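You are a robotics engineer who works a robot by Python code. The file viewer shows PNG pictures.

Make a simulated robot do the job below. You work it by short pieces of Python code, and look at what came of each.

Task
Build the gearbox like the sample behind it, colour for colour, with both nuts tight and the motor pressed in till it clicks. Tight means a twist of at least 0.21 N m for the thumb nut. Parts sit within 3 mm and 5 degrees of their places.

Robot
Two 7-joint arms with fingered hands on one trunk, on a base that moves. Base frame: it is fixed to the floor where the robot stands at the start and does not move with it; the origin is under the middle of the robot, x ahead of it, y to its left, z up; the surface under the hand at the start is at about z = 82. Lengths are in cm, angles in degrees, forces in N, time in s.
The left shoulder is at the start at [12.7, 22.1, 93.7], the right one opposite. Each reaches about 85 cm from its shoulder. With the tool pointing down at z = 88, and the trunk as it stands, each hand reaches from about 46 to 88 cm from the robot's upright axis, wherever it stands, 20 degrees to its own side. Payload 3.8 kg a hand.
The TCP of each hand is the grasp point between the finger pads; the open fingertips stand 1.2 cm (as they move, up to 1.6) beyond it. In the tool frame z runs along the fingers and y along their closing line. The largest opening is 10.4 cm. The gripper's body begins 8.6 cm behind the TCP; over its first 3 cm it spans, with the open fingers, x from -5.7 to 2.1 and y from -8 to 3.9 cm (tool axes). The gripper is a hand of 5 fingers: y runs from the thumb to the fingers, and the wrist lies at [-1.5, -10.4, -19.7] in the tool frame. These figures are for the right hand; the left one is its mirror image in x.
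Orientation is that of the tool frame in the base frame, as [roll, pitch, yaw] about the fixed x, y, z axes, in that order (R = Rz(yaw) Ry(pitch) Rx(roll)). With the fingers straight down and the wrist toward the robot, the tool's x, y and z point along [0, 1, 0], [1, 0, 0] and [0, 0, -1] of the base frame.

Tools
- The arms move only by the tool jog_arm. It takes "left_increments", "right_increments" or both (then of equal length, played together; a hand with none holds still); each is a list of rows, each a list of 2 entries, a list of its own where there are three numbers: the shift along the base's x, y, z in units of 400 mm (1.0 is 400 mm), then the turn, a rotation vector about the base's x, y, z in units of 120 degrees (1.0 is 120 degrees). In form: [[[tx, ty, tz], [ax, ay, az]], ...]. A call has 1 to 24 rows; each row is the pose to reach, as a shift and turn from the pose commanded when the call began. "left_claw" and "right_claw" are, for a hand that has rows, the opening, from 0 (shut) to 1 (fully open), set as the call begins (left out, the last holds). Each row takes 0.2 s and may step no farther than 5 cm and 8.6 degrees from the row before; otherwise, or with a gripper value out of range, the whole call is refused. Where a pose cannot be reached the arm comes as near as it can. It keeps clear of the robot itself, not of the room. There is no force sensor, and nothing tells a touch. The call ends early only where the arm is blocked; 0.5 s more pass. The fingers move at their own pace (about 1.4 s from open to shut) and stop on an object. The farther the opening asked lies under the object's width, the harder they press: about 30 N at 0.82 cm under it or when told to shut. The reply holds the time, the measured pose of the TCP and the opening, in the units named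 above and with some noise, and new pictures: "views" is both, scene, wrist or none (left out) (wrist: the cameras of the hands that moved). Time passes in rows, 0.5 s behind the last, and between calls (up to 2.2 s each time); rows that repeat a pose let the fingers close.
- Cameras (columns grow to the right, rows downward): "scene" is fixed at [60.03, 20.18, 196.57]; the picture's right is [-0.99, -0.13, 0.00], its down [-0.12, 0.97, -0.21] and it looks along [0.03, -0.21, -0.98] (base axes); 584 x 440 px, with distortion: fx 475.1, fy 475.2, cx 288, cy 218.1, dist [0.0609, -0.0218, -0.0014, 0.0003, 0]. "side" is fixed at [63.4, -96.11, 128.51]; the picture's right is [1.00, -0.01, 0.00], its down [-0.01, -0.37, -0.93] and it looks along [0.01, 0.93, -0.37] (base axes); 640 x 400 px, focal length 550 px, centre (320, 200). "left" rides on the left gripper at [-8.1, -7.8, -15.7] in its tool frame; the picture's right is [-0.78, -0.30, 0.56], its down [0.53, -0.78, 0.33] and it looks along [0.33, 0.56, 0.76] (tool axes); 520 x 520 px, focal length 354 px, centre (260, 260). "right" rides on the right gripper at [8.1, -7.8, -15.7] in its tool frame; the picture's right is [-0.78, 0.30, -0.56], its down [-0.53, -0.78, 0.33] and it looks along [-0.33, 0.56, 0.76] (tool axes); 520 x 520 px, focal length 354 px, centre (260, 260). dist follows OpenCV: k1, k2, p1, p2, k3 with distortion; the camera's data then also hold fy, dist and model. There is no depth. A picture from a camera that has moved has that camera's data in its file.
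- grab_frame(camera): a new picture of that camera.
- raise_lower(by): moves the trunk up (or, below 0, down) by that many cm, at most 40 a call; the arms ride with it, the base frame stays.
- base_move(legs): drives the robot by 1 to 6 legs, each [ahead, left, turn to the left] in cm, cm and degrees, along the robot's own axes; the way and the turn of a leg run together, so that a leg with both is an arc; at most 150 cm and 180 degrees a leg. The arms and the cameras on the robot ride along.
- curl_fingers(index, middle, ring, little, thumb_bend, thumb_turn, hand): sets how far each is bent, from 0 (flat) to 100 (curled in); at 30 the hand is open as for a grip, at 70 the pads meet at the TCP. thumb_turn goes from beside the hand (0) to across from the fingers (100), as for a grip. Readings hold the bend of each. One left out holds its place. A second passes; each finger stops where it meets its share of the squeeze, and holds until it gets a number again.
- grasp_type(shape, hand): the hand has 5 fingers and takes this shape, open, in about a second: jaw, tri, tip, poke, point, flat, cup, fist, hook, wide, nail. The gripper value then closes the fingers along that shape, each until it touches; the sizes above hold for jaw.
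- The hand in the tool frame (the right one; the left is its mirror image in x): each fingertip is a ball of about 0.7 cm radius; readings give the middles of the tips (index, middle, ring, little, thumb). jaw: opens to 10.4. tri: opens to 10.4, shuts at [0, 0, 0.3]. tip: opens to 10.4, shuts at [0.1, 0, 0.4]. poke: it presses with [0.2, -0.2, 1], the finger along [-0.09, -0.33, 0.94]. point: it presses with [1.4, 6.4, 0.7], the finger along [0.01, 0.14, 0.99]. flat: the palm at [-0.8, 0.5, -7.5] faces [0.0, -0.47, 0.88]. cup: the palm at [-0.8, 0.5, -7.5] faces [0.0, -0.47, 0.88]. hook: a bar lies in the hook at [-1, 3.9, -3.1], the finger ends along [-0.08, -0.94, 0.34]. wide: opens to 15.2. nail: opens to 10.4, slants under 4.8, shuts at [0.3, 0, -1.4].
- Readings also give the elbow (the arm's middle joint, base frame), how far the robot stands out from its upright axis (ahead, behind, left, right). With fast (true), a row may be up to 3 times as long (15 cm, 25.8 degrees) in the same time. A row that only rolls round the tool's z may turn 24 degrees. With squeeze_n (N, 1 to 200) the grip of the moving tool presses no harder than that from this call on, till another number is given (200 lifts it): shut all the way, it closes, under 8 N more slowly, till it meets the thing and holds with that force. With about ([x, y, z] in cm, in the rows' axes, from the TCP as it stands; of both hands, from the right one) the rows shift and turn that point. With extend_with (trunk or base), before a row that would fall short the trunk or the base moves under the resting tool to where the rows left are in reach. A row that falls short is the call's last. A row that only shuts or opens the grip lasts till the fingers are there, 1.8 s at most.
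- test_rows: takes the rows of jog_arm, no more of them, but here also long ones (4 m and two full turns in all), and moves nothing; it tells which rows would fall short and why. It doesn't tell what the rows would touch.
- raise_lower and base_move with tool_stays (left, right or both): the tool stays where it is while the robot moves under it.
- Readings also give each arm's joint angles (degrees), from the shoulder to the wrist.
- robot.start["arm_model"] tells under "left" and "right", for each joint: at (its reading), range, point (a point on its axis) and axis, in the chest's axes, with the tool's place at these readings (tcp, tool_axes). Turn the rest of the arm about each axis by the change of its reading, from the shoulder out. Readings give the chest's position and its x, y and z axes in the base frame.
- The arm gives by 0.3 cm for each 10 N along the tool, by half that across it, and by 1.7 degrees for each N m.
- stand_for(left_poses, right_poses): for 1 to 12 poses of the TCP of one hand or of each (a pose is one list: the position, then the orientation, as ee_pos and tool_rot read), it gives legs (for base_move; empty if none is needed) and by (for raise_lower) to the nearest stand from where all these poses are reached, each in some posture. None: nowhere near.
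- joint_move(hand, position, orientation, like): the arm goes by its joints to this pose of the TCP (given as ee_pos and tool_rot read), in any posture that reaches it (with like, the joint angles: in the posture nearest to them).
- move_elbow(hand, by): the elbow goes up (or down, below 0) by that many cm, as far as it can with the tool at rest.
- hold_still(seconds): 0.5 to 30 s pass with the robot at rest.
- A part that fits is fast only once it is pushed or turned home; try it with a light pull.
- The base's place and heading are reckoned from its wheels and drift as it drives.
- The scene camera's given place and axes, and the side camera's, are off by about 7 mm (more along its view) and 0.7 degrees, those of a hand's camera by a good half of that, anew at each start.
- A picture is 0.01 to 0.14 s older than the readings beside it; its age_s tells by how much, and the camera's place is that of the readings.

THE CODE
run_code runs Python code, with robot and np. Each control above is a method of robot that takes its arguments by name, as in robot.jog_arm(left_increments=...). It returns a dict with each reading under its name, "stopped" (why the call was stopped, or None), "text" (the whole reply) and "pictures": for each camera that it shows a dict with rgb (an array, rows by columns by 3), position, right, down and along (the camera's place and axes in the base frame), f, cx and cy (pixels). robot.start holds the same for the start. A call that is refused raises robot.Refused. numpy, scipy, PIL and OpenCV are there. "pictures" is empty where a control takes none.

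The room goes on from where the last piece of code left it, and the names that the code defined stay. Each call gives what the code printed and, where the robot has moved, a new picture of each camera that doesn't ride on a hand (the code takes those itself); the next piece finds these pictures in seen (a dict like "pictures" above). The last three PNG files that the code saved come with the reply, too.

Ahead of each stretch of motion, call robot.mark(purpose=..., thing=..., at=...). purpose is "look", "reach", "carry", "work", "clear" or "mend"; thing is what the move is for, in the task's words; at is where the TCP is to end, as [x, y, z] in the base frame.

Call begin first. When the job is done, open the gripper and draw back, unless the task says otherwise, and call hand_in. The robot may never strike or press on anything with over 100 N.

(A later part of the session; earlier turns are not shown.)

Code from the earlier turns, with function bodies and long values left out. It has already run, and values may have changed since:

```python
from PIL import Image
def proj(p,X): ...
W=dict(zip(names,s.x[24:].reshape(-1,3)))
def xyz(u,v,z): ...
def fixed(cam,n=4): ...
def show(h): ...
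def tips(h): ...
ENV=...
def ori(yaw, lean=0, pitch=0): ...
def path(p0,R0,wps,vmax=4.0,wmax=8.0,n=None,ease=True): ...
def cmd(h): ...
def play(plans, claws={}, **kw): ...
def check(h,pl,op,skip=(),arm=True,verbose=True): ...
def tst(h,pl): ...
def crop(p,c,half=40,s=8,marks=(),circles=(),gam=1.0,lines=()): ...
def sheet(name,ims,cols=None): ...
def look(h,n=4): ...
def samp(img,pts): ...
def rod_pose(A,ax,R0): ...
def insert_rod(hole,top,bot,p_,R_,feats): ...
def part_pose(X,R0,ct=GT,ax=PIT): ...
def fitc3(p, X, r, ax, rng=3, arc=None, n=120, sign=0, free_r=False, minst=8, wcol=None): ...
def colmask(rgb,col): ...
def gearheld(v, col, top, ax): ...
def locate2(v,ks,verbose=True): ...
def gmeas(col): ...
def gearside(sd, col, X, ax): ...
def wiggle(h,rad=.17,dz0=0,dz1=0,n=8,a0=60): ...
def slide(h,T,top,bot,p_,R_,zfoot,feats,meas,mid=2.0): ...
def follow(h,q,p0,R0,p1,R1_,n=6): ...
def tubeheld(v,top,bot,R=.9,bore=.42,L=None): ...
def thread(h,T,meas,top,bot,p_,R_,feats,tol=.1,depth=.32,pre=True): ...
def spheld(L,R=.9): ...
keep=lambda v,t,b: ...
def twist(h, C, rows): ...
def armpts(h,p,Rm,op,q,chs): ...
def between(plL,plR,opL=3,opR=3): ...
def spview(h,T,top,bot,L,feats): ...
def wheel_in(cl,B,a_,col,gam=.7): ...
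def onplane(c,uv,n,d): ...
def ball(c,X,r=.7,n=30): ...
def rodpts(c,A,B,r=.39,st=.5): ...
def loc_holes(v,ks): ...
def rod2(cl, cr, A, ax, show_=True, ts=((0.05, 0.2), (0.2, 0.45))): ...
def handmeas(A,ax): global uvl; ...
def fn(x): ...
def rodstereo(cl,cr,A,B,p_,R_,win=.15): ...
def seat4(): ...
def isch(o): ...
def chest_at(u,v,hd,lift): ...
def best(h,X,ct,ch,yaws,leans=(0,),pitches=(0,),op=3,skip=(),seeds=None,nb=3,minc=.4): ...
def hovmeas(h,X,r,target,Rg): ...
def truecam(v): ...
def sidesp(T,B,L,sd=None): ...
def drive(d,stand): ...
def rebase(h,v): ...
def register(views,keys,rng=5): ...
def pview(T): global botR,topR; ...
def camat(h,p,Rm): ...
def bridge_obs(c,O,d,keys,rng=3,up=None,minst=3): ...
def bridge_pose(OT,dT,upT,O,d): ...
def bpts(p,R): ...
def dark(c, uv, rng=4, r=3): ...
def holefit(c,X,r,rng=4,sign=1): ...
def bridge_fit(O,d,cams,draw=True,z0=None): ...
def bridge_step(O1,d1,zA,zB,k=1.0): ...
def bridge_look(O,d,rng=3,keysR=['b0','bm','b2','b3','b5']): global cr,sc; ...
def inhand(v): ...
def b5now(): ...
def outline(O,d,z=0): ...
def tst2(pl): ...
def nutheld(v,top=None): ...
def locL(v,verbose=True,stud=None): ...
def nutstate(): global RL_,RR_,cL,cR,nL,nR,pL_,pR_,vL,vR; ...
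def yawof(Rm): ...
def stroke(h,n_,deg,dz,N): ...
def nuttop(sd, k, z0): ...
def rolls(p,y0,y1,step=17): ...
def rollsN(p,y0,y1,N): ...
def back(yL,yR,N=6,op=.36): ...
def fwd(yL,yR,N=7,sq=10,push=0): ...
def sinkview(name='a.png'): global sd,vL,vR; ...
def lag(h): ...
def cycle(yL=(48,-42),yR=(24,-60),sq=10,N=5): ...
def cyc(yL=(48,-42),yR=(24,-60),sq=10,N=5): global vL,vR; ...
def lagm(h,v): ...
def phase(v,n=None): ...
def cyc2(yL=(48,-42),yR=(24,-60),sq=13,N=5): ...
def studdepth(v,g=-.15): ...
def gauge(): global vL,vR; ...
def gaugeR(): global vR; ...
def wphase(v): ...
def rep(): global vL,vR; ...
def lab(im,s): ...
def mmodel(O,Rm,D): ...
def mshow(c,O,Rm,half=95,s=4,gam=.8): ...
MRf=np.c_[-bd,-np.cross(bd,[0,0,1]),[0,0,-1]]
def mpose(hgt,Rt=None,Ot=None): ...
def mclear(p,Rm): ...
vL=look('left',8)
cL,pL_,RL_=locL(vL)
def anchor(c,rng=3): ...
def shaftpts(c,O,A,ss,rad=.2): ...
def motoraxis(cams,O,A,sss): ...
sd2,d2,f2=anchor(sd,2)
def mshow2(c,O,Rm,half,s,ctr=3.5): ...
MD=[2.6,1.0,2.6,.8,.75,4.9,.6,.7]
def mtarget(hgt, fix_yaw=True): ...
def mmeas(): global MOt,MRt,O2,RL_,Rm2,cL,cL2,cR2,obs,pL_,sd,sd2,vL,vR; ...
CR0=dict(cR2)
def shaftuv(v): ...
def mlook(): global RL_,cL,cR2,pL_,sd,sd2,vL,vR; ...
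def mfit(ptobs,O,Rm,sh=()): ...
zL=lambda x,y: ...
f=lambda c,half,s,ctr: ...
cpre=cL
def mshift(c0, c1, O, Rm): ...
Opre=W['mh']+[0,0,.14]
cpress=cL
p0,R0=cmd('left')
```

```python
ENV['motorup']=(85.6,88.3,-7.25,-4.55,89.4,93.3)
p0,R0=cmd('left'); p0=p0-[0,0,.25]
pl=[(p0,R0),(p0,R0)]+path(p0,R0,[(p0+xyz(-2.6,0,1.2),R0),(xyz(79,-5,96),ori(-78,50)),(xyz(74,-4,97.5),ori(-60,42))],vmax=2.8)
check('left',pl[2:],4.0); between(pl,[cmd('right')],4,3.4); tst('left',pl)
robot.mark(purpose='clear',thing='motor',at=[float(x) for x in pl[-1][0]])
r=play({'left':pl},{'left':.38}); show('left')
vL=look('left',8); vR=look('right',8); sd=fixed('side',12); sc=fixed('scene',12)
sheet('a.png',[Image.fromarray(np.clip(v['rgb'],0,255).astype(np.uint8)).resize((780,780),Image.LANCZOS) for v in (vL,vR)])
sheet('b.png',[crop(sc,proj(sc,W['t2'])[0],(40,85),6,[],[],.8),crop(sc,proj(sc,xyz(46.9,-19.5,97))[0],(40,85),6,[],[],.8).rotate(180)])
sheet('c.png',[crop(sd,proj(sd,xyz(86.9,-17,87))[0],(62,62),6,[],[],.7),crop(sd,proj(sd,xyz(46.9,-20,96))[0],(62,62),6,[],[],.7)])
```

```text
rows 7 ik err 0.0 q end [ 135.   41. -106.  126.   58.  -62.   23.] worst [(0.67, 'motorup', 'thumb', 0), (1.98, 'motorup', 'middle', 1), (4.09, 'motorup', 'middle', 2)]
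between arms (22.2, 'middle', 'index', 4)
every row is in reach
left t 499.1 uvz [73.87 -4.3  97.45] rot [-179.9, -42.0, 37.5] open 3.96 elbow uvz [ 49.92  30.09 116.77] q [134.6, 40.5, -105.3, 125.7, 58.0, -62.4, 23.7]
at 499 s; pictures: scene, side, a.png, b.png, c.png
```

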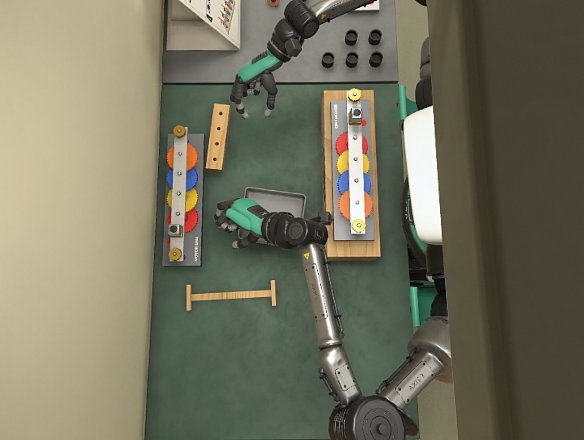

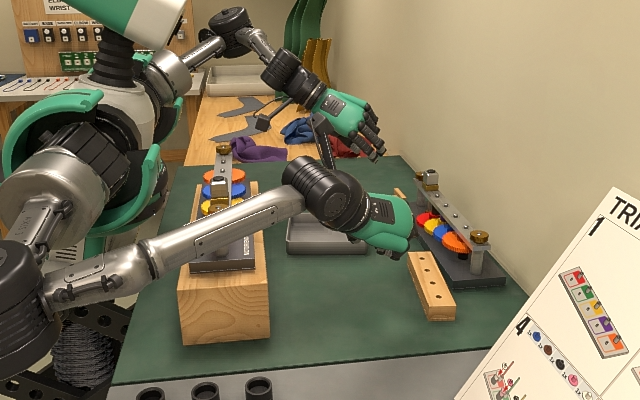

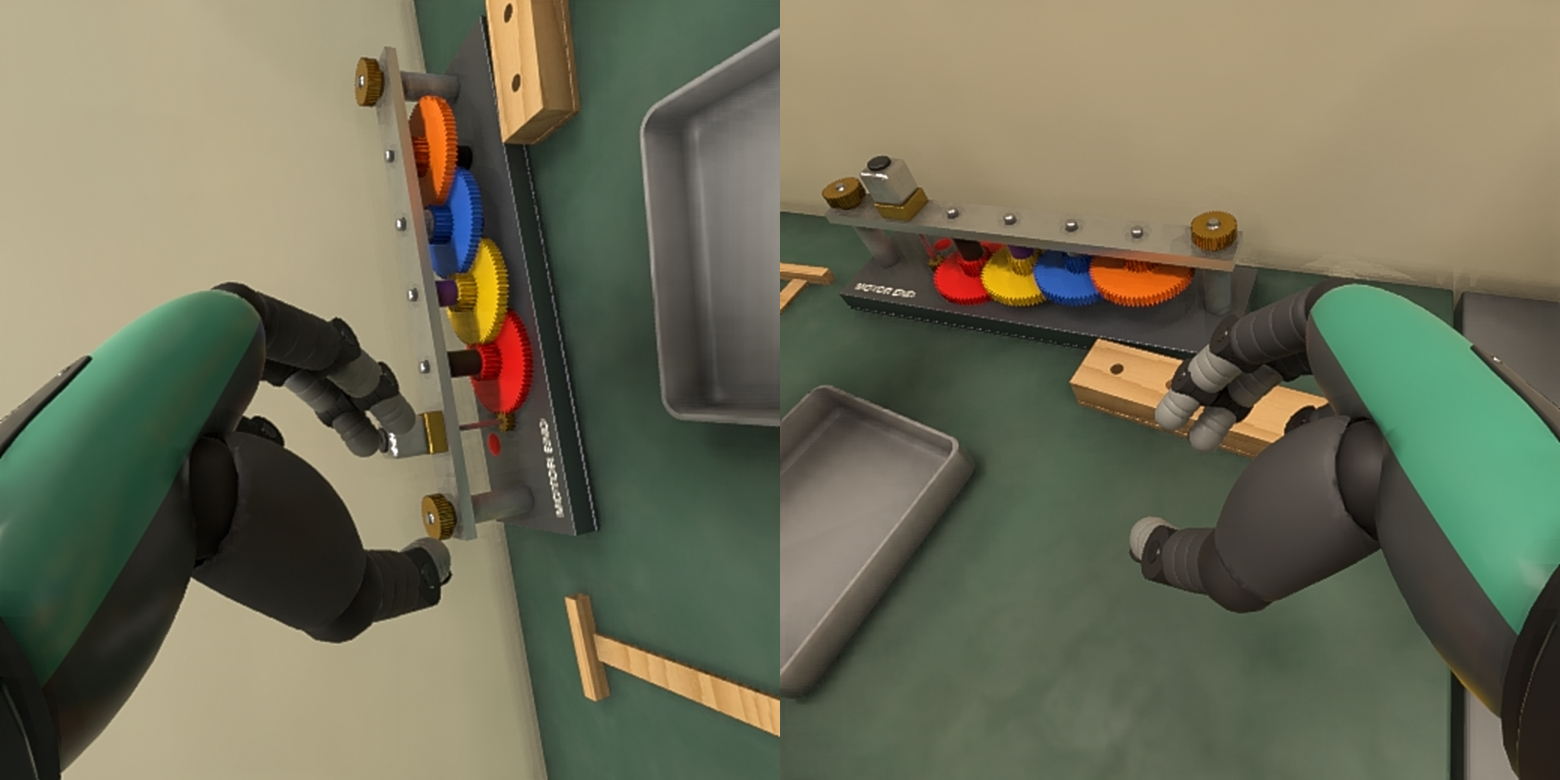

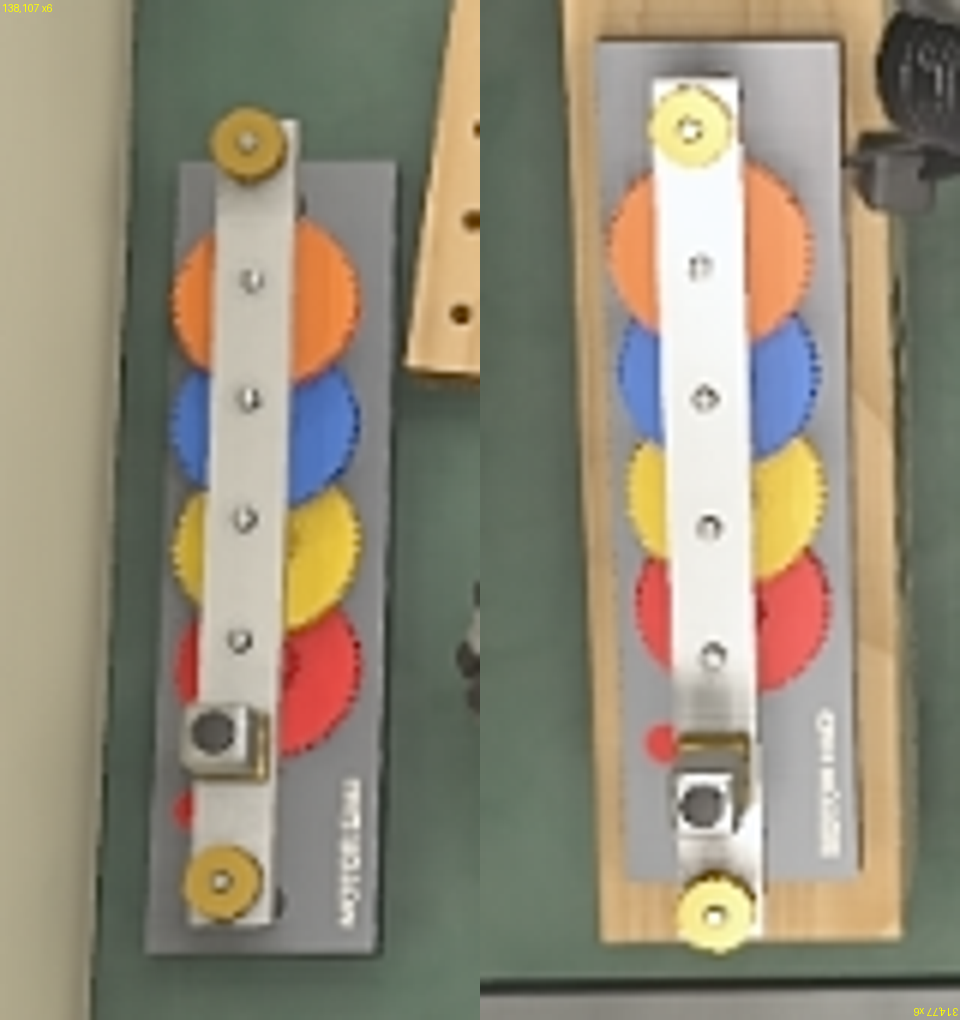

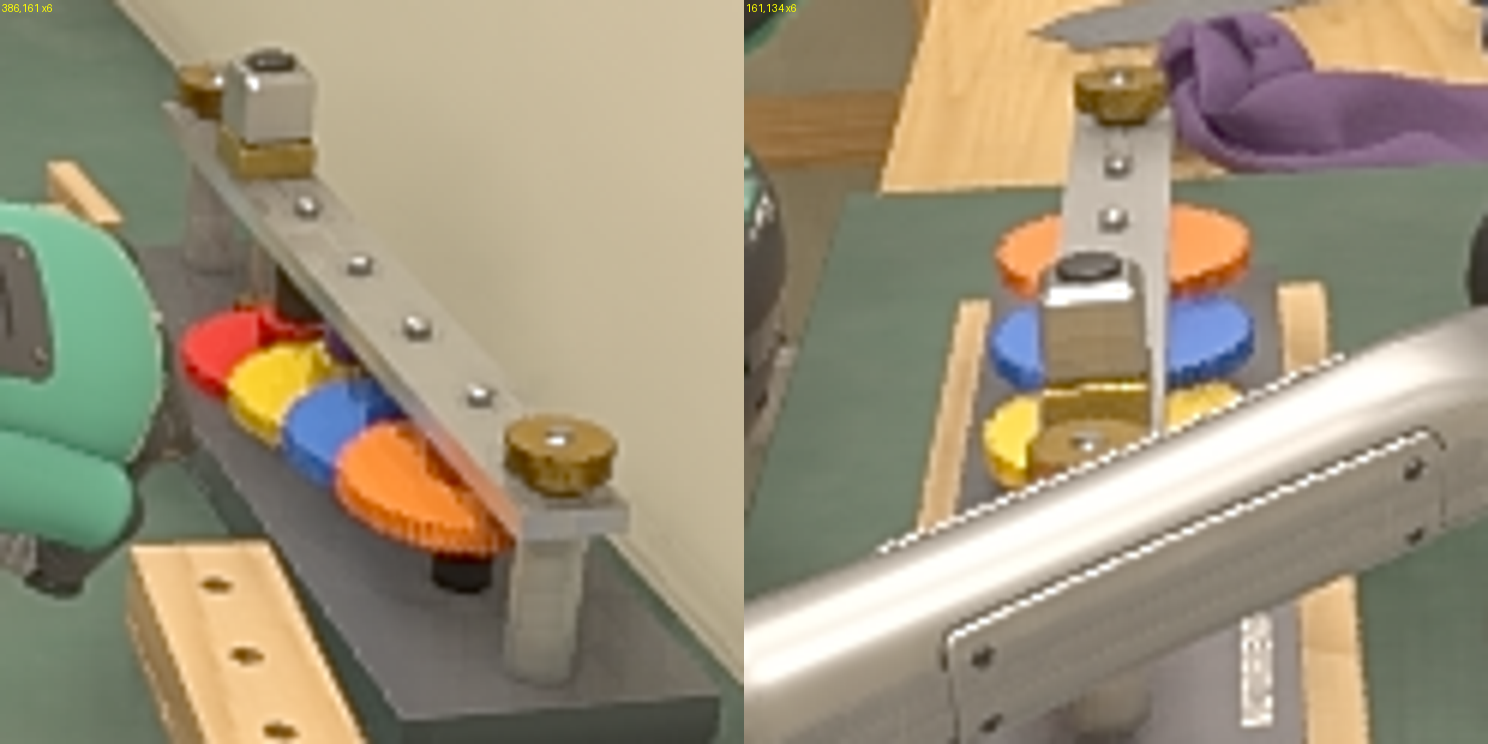

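```python
cR2=dict(CR0); cR2['rgb']=vR['rgb']; sd2=dict(sd); sd2['cx']+=d2[0]; sd2['cy']+=d2[1]
f=lambda c,half,s:crop(c,proj(c,W['mh']-[0,0,.5])[0],half,s,[],[],.7,[proj(c,np.array(l)) for l in mmodel(W['mh'],MRf,MD)])
sheet('a.png',[f(cR2,48,8),f(sd2,30,13)])
s0=robot.start['pictures']['scene']['rgb']; d0=robot.start['pictures']['side']['rgb']
im=lambda a,s:Image.fromarray(np.clip(a,0,255).astype(np.uint8)).resize((int(a.shape[1]*s),int(a.shape[0]*s)),Image.LANCZOS)
sheet('b.png',[im(s0,1.35),im(sc['rgb'],1.35)]); sheet('c.png',[im(d0,1.24),im(sd['rgb'],1.24)])
```

```text
at 499 s; pictures: a.png, b.png, c.png
```

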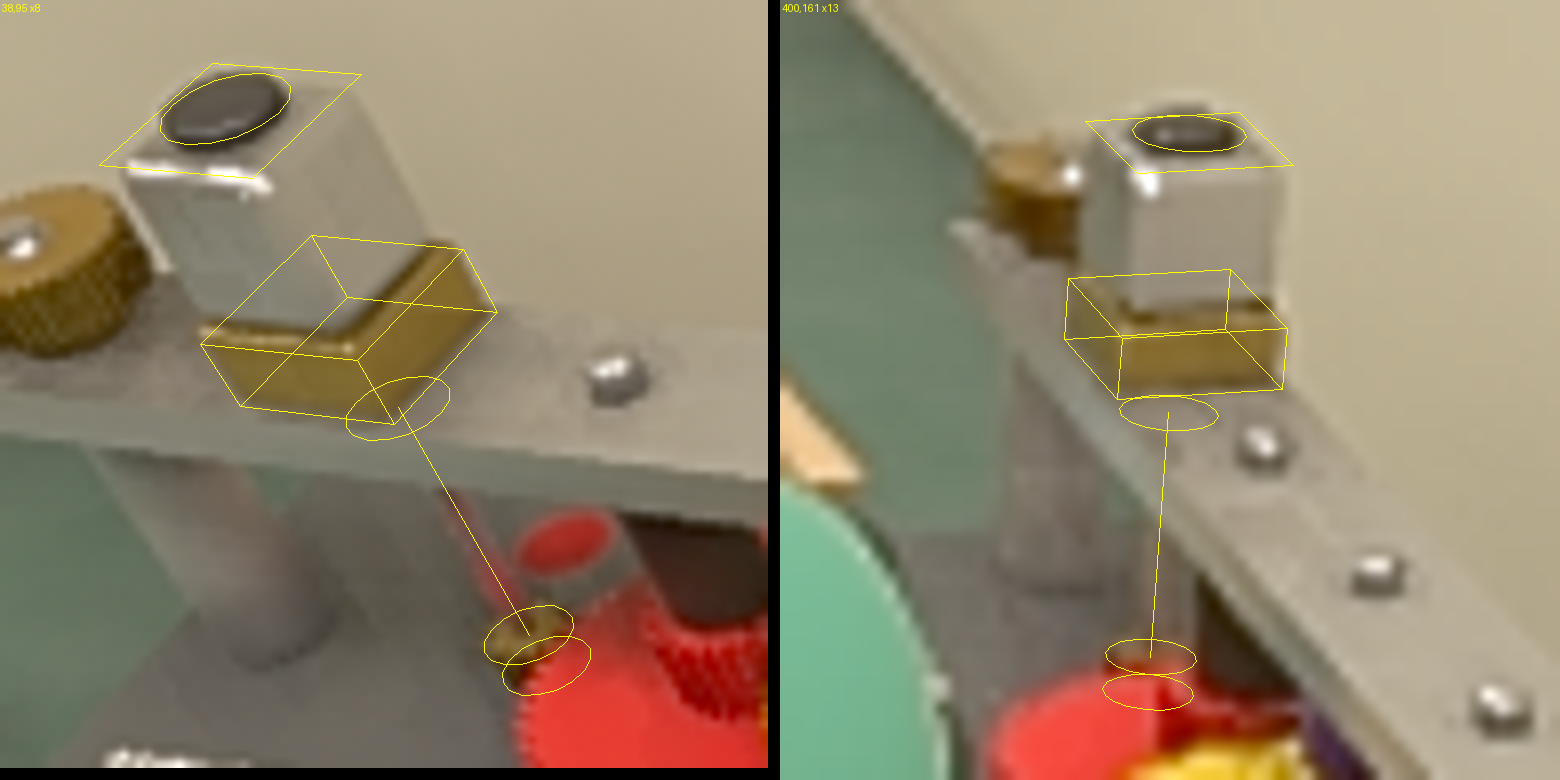

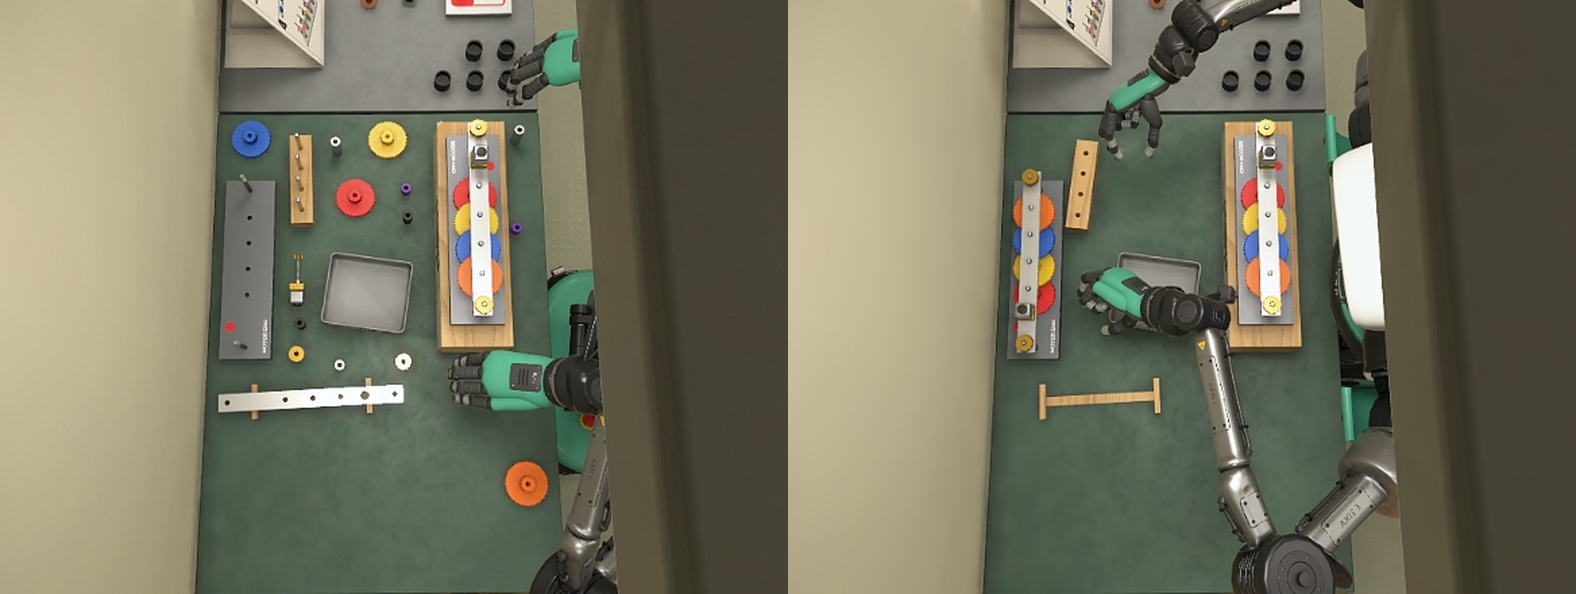

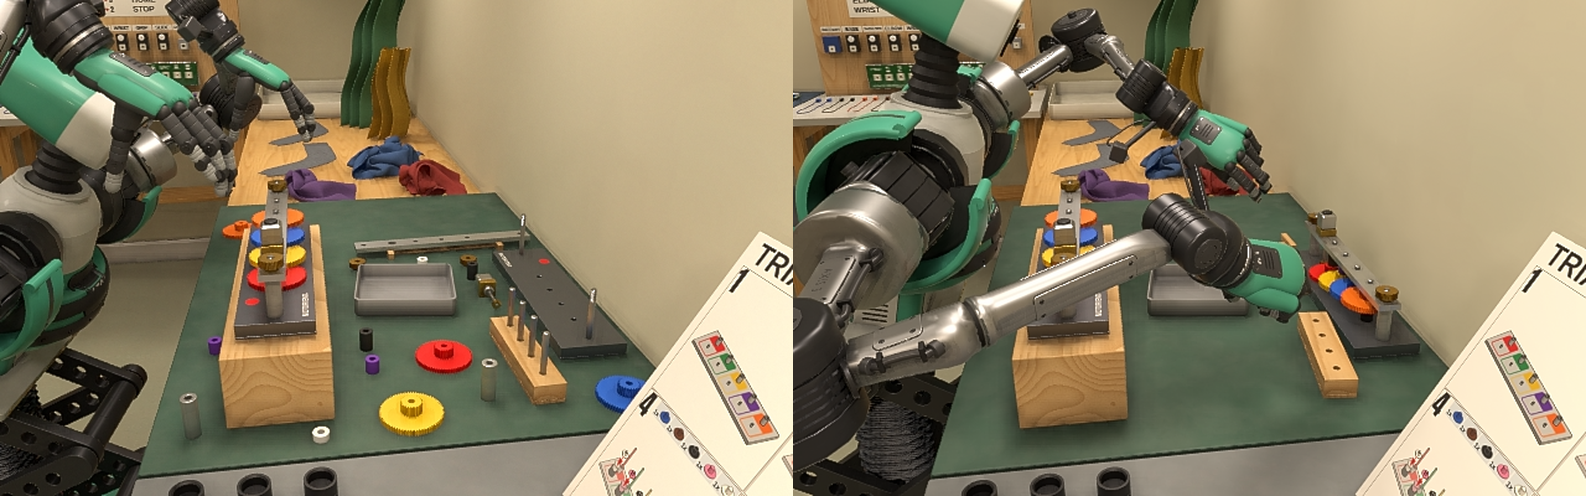

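Request:
hand_in()

```text
Handed in.
```

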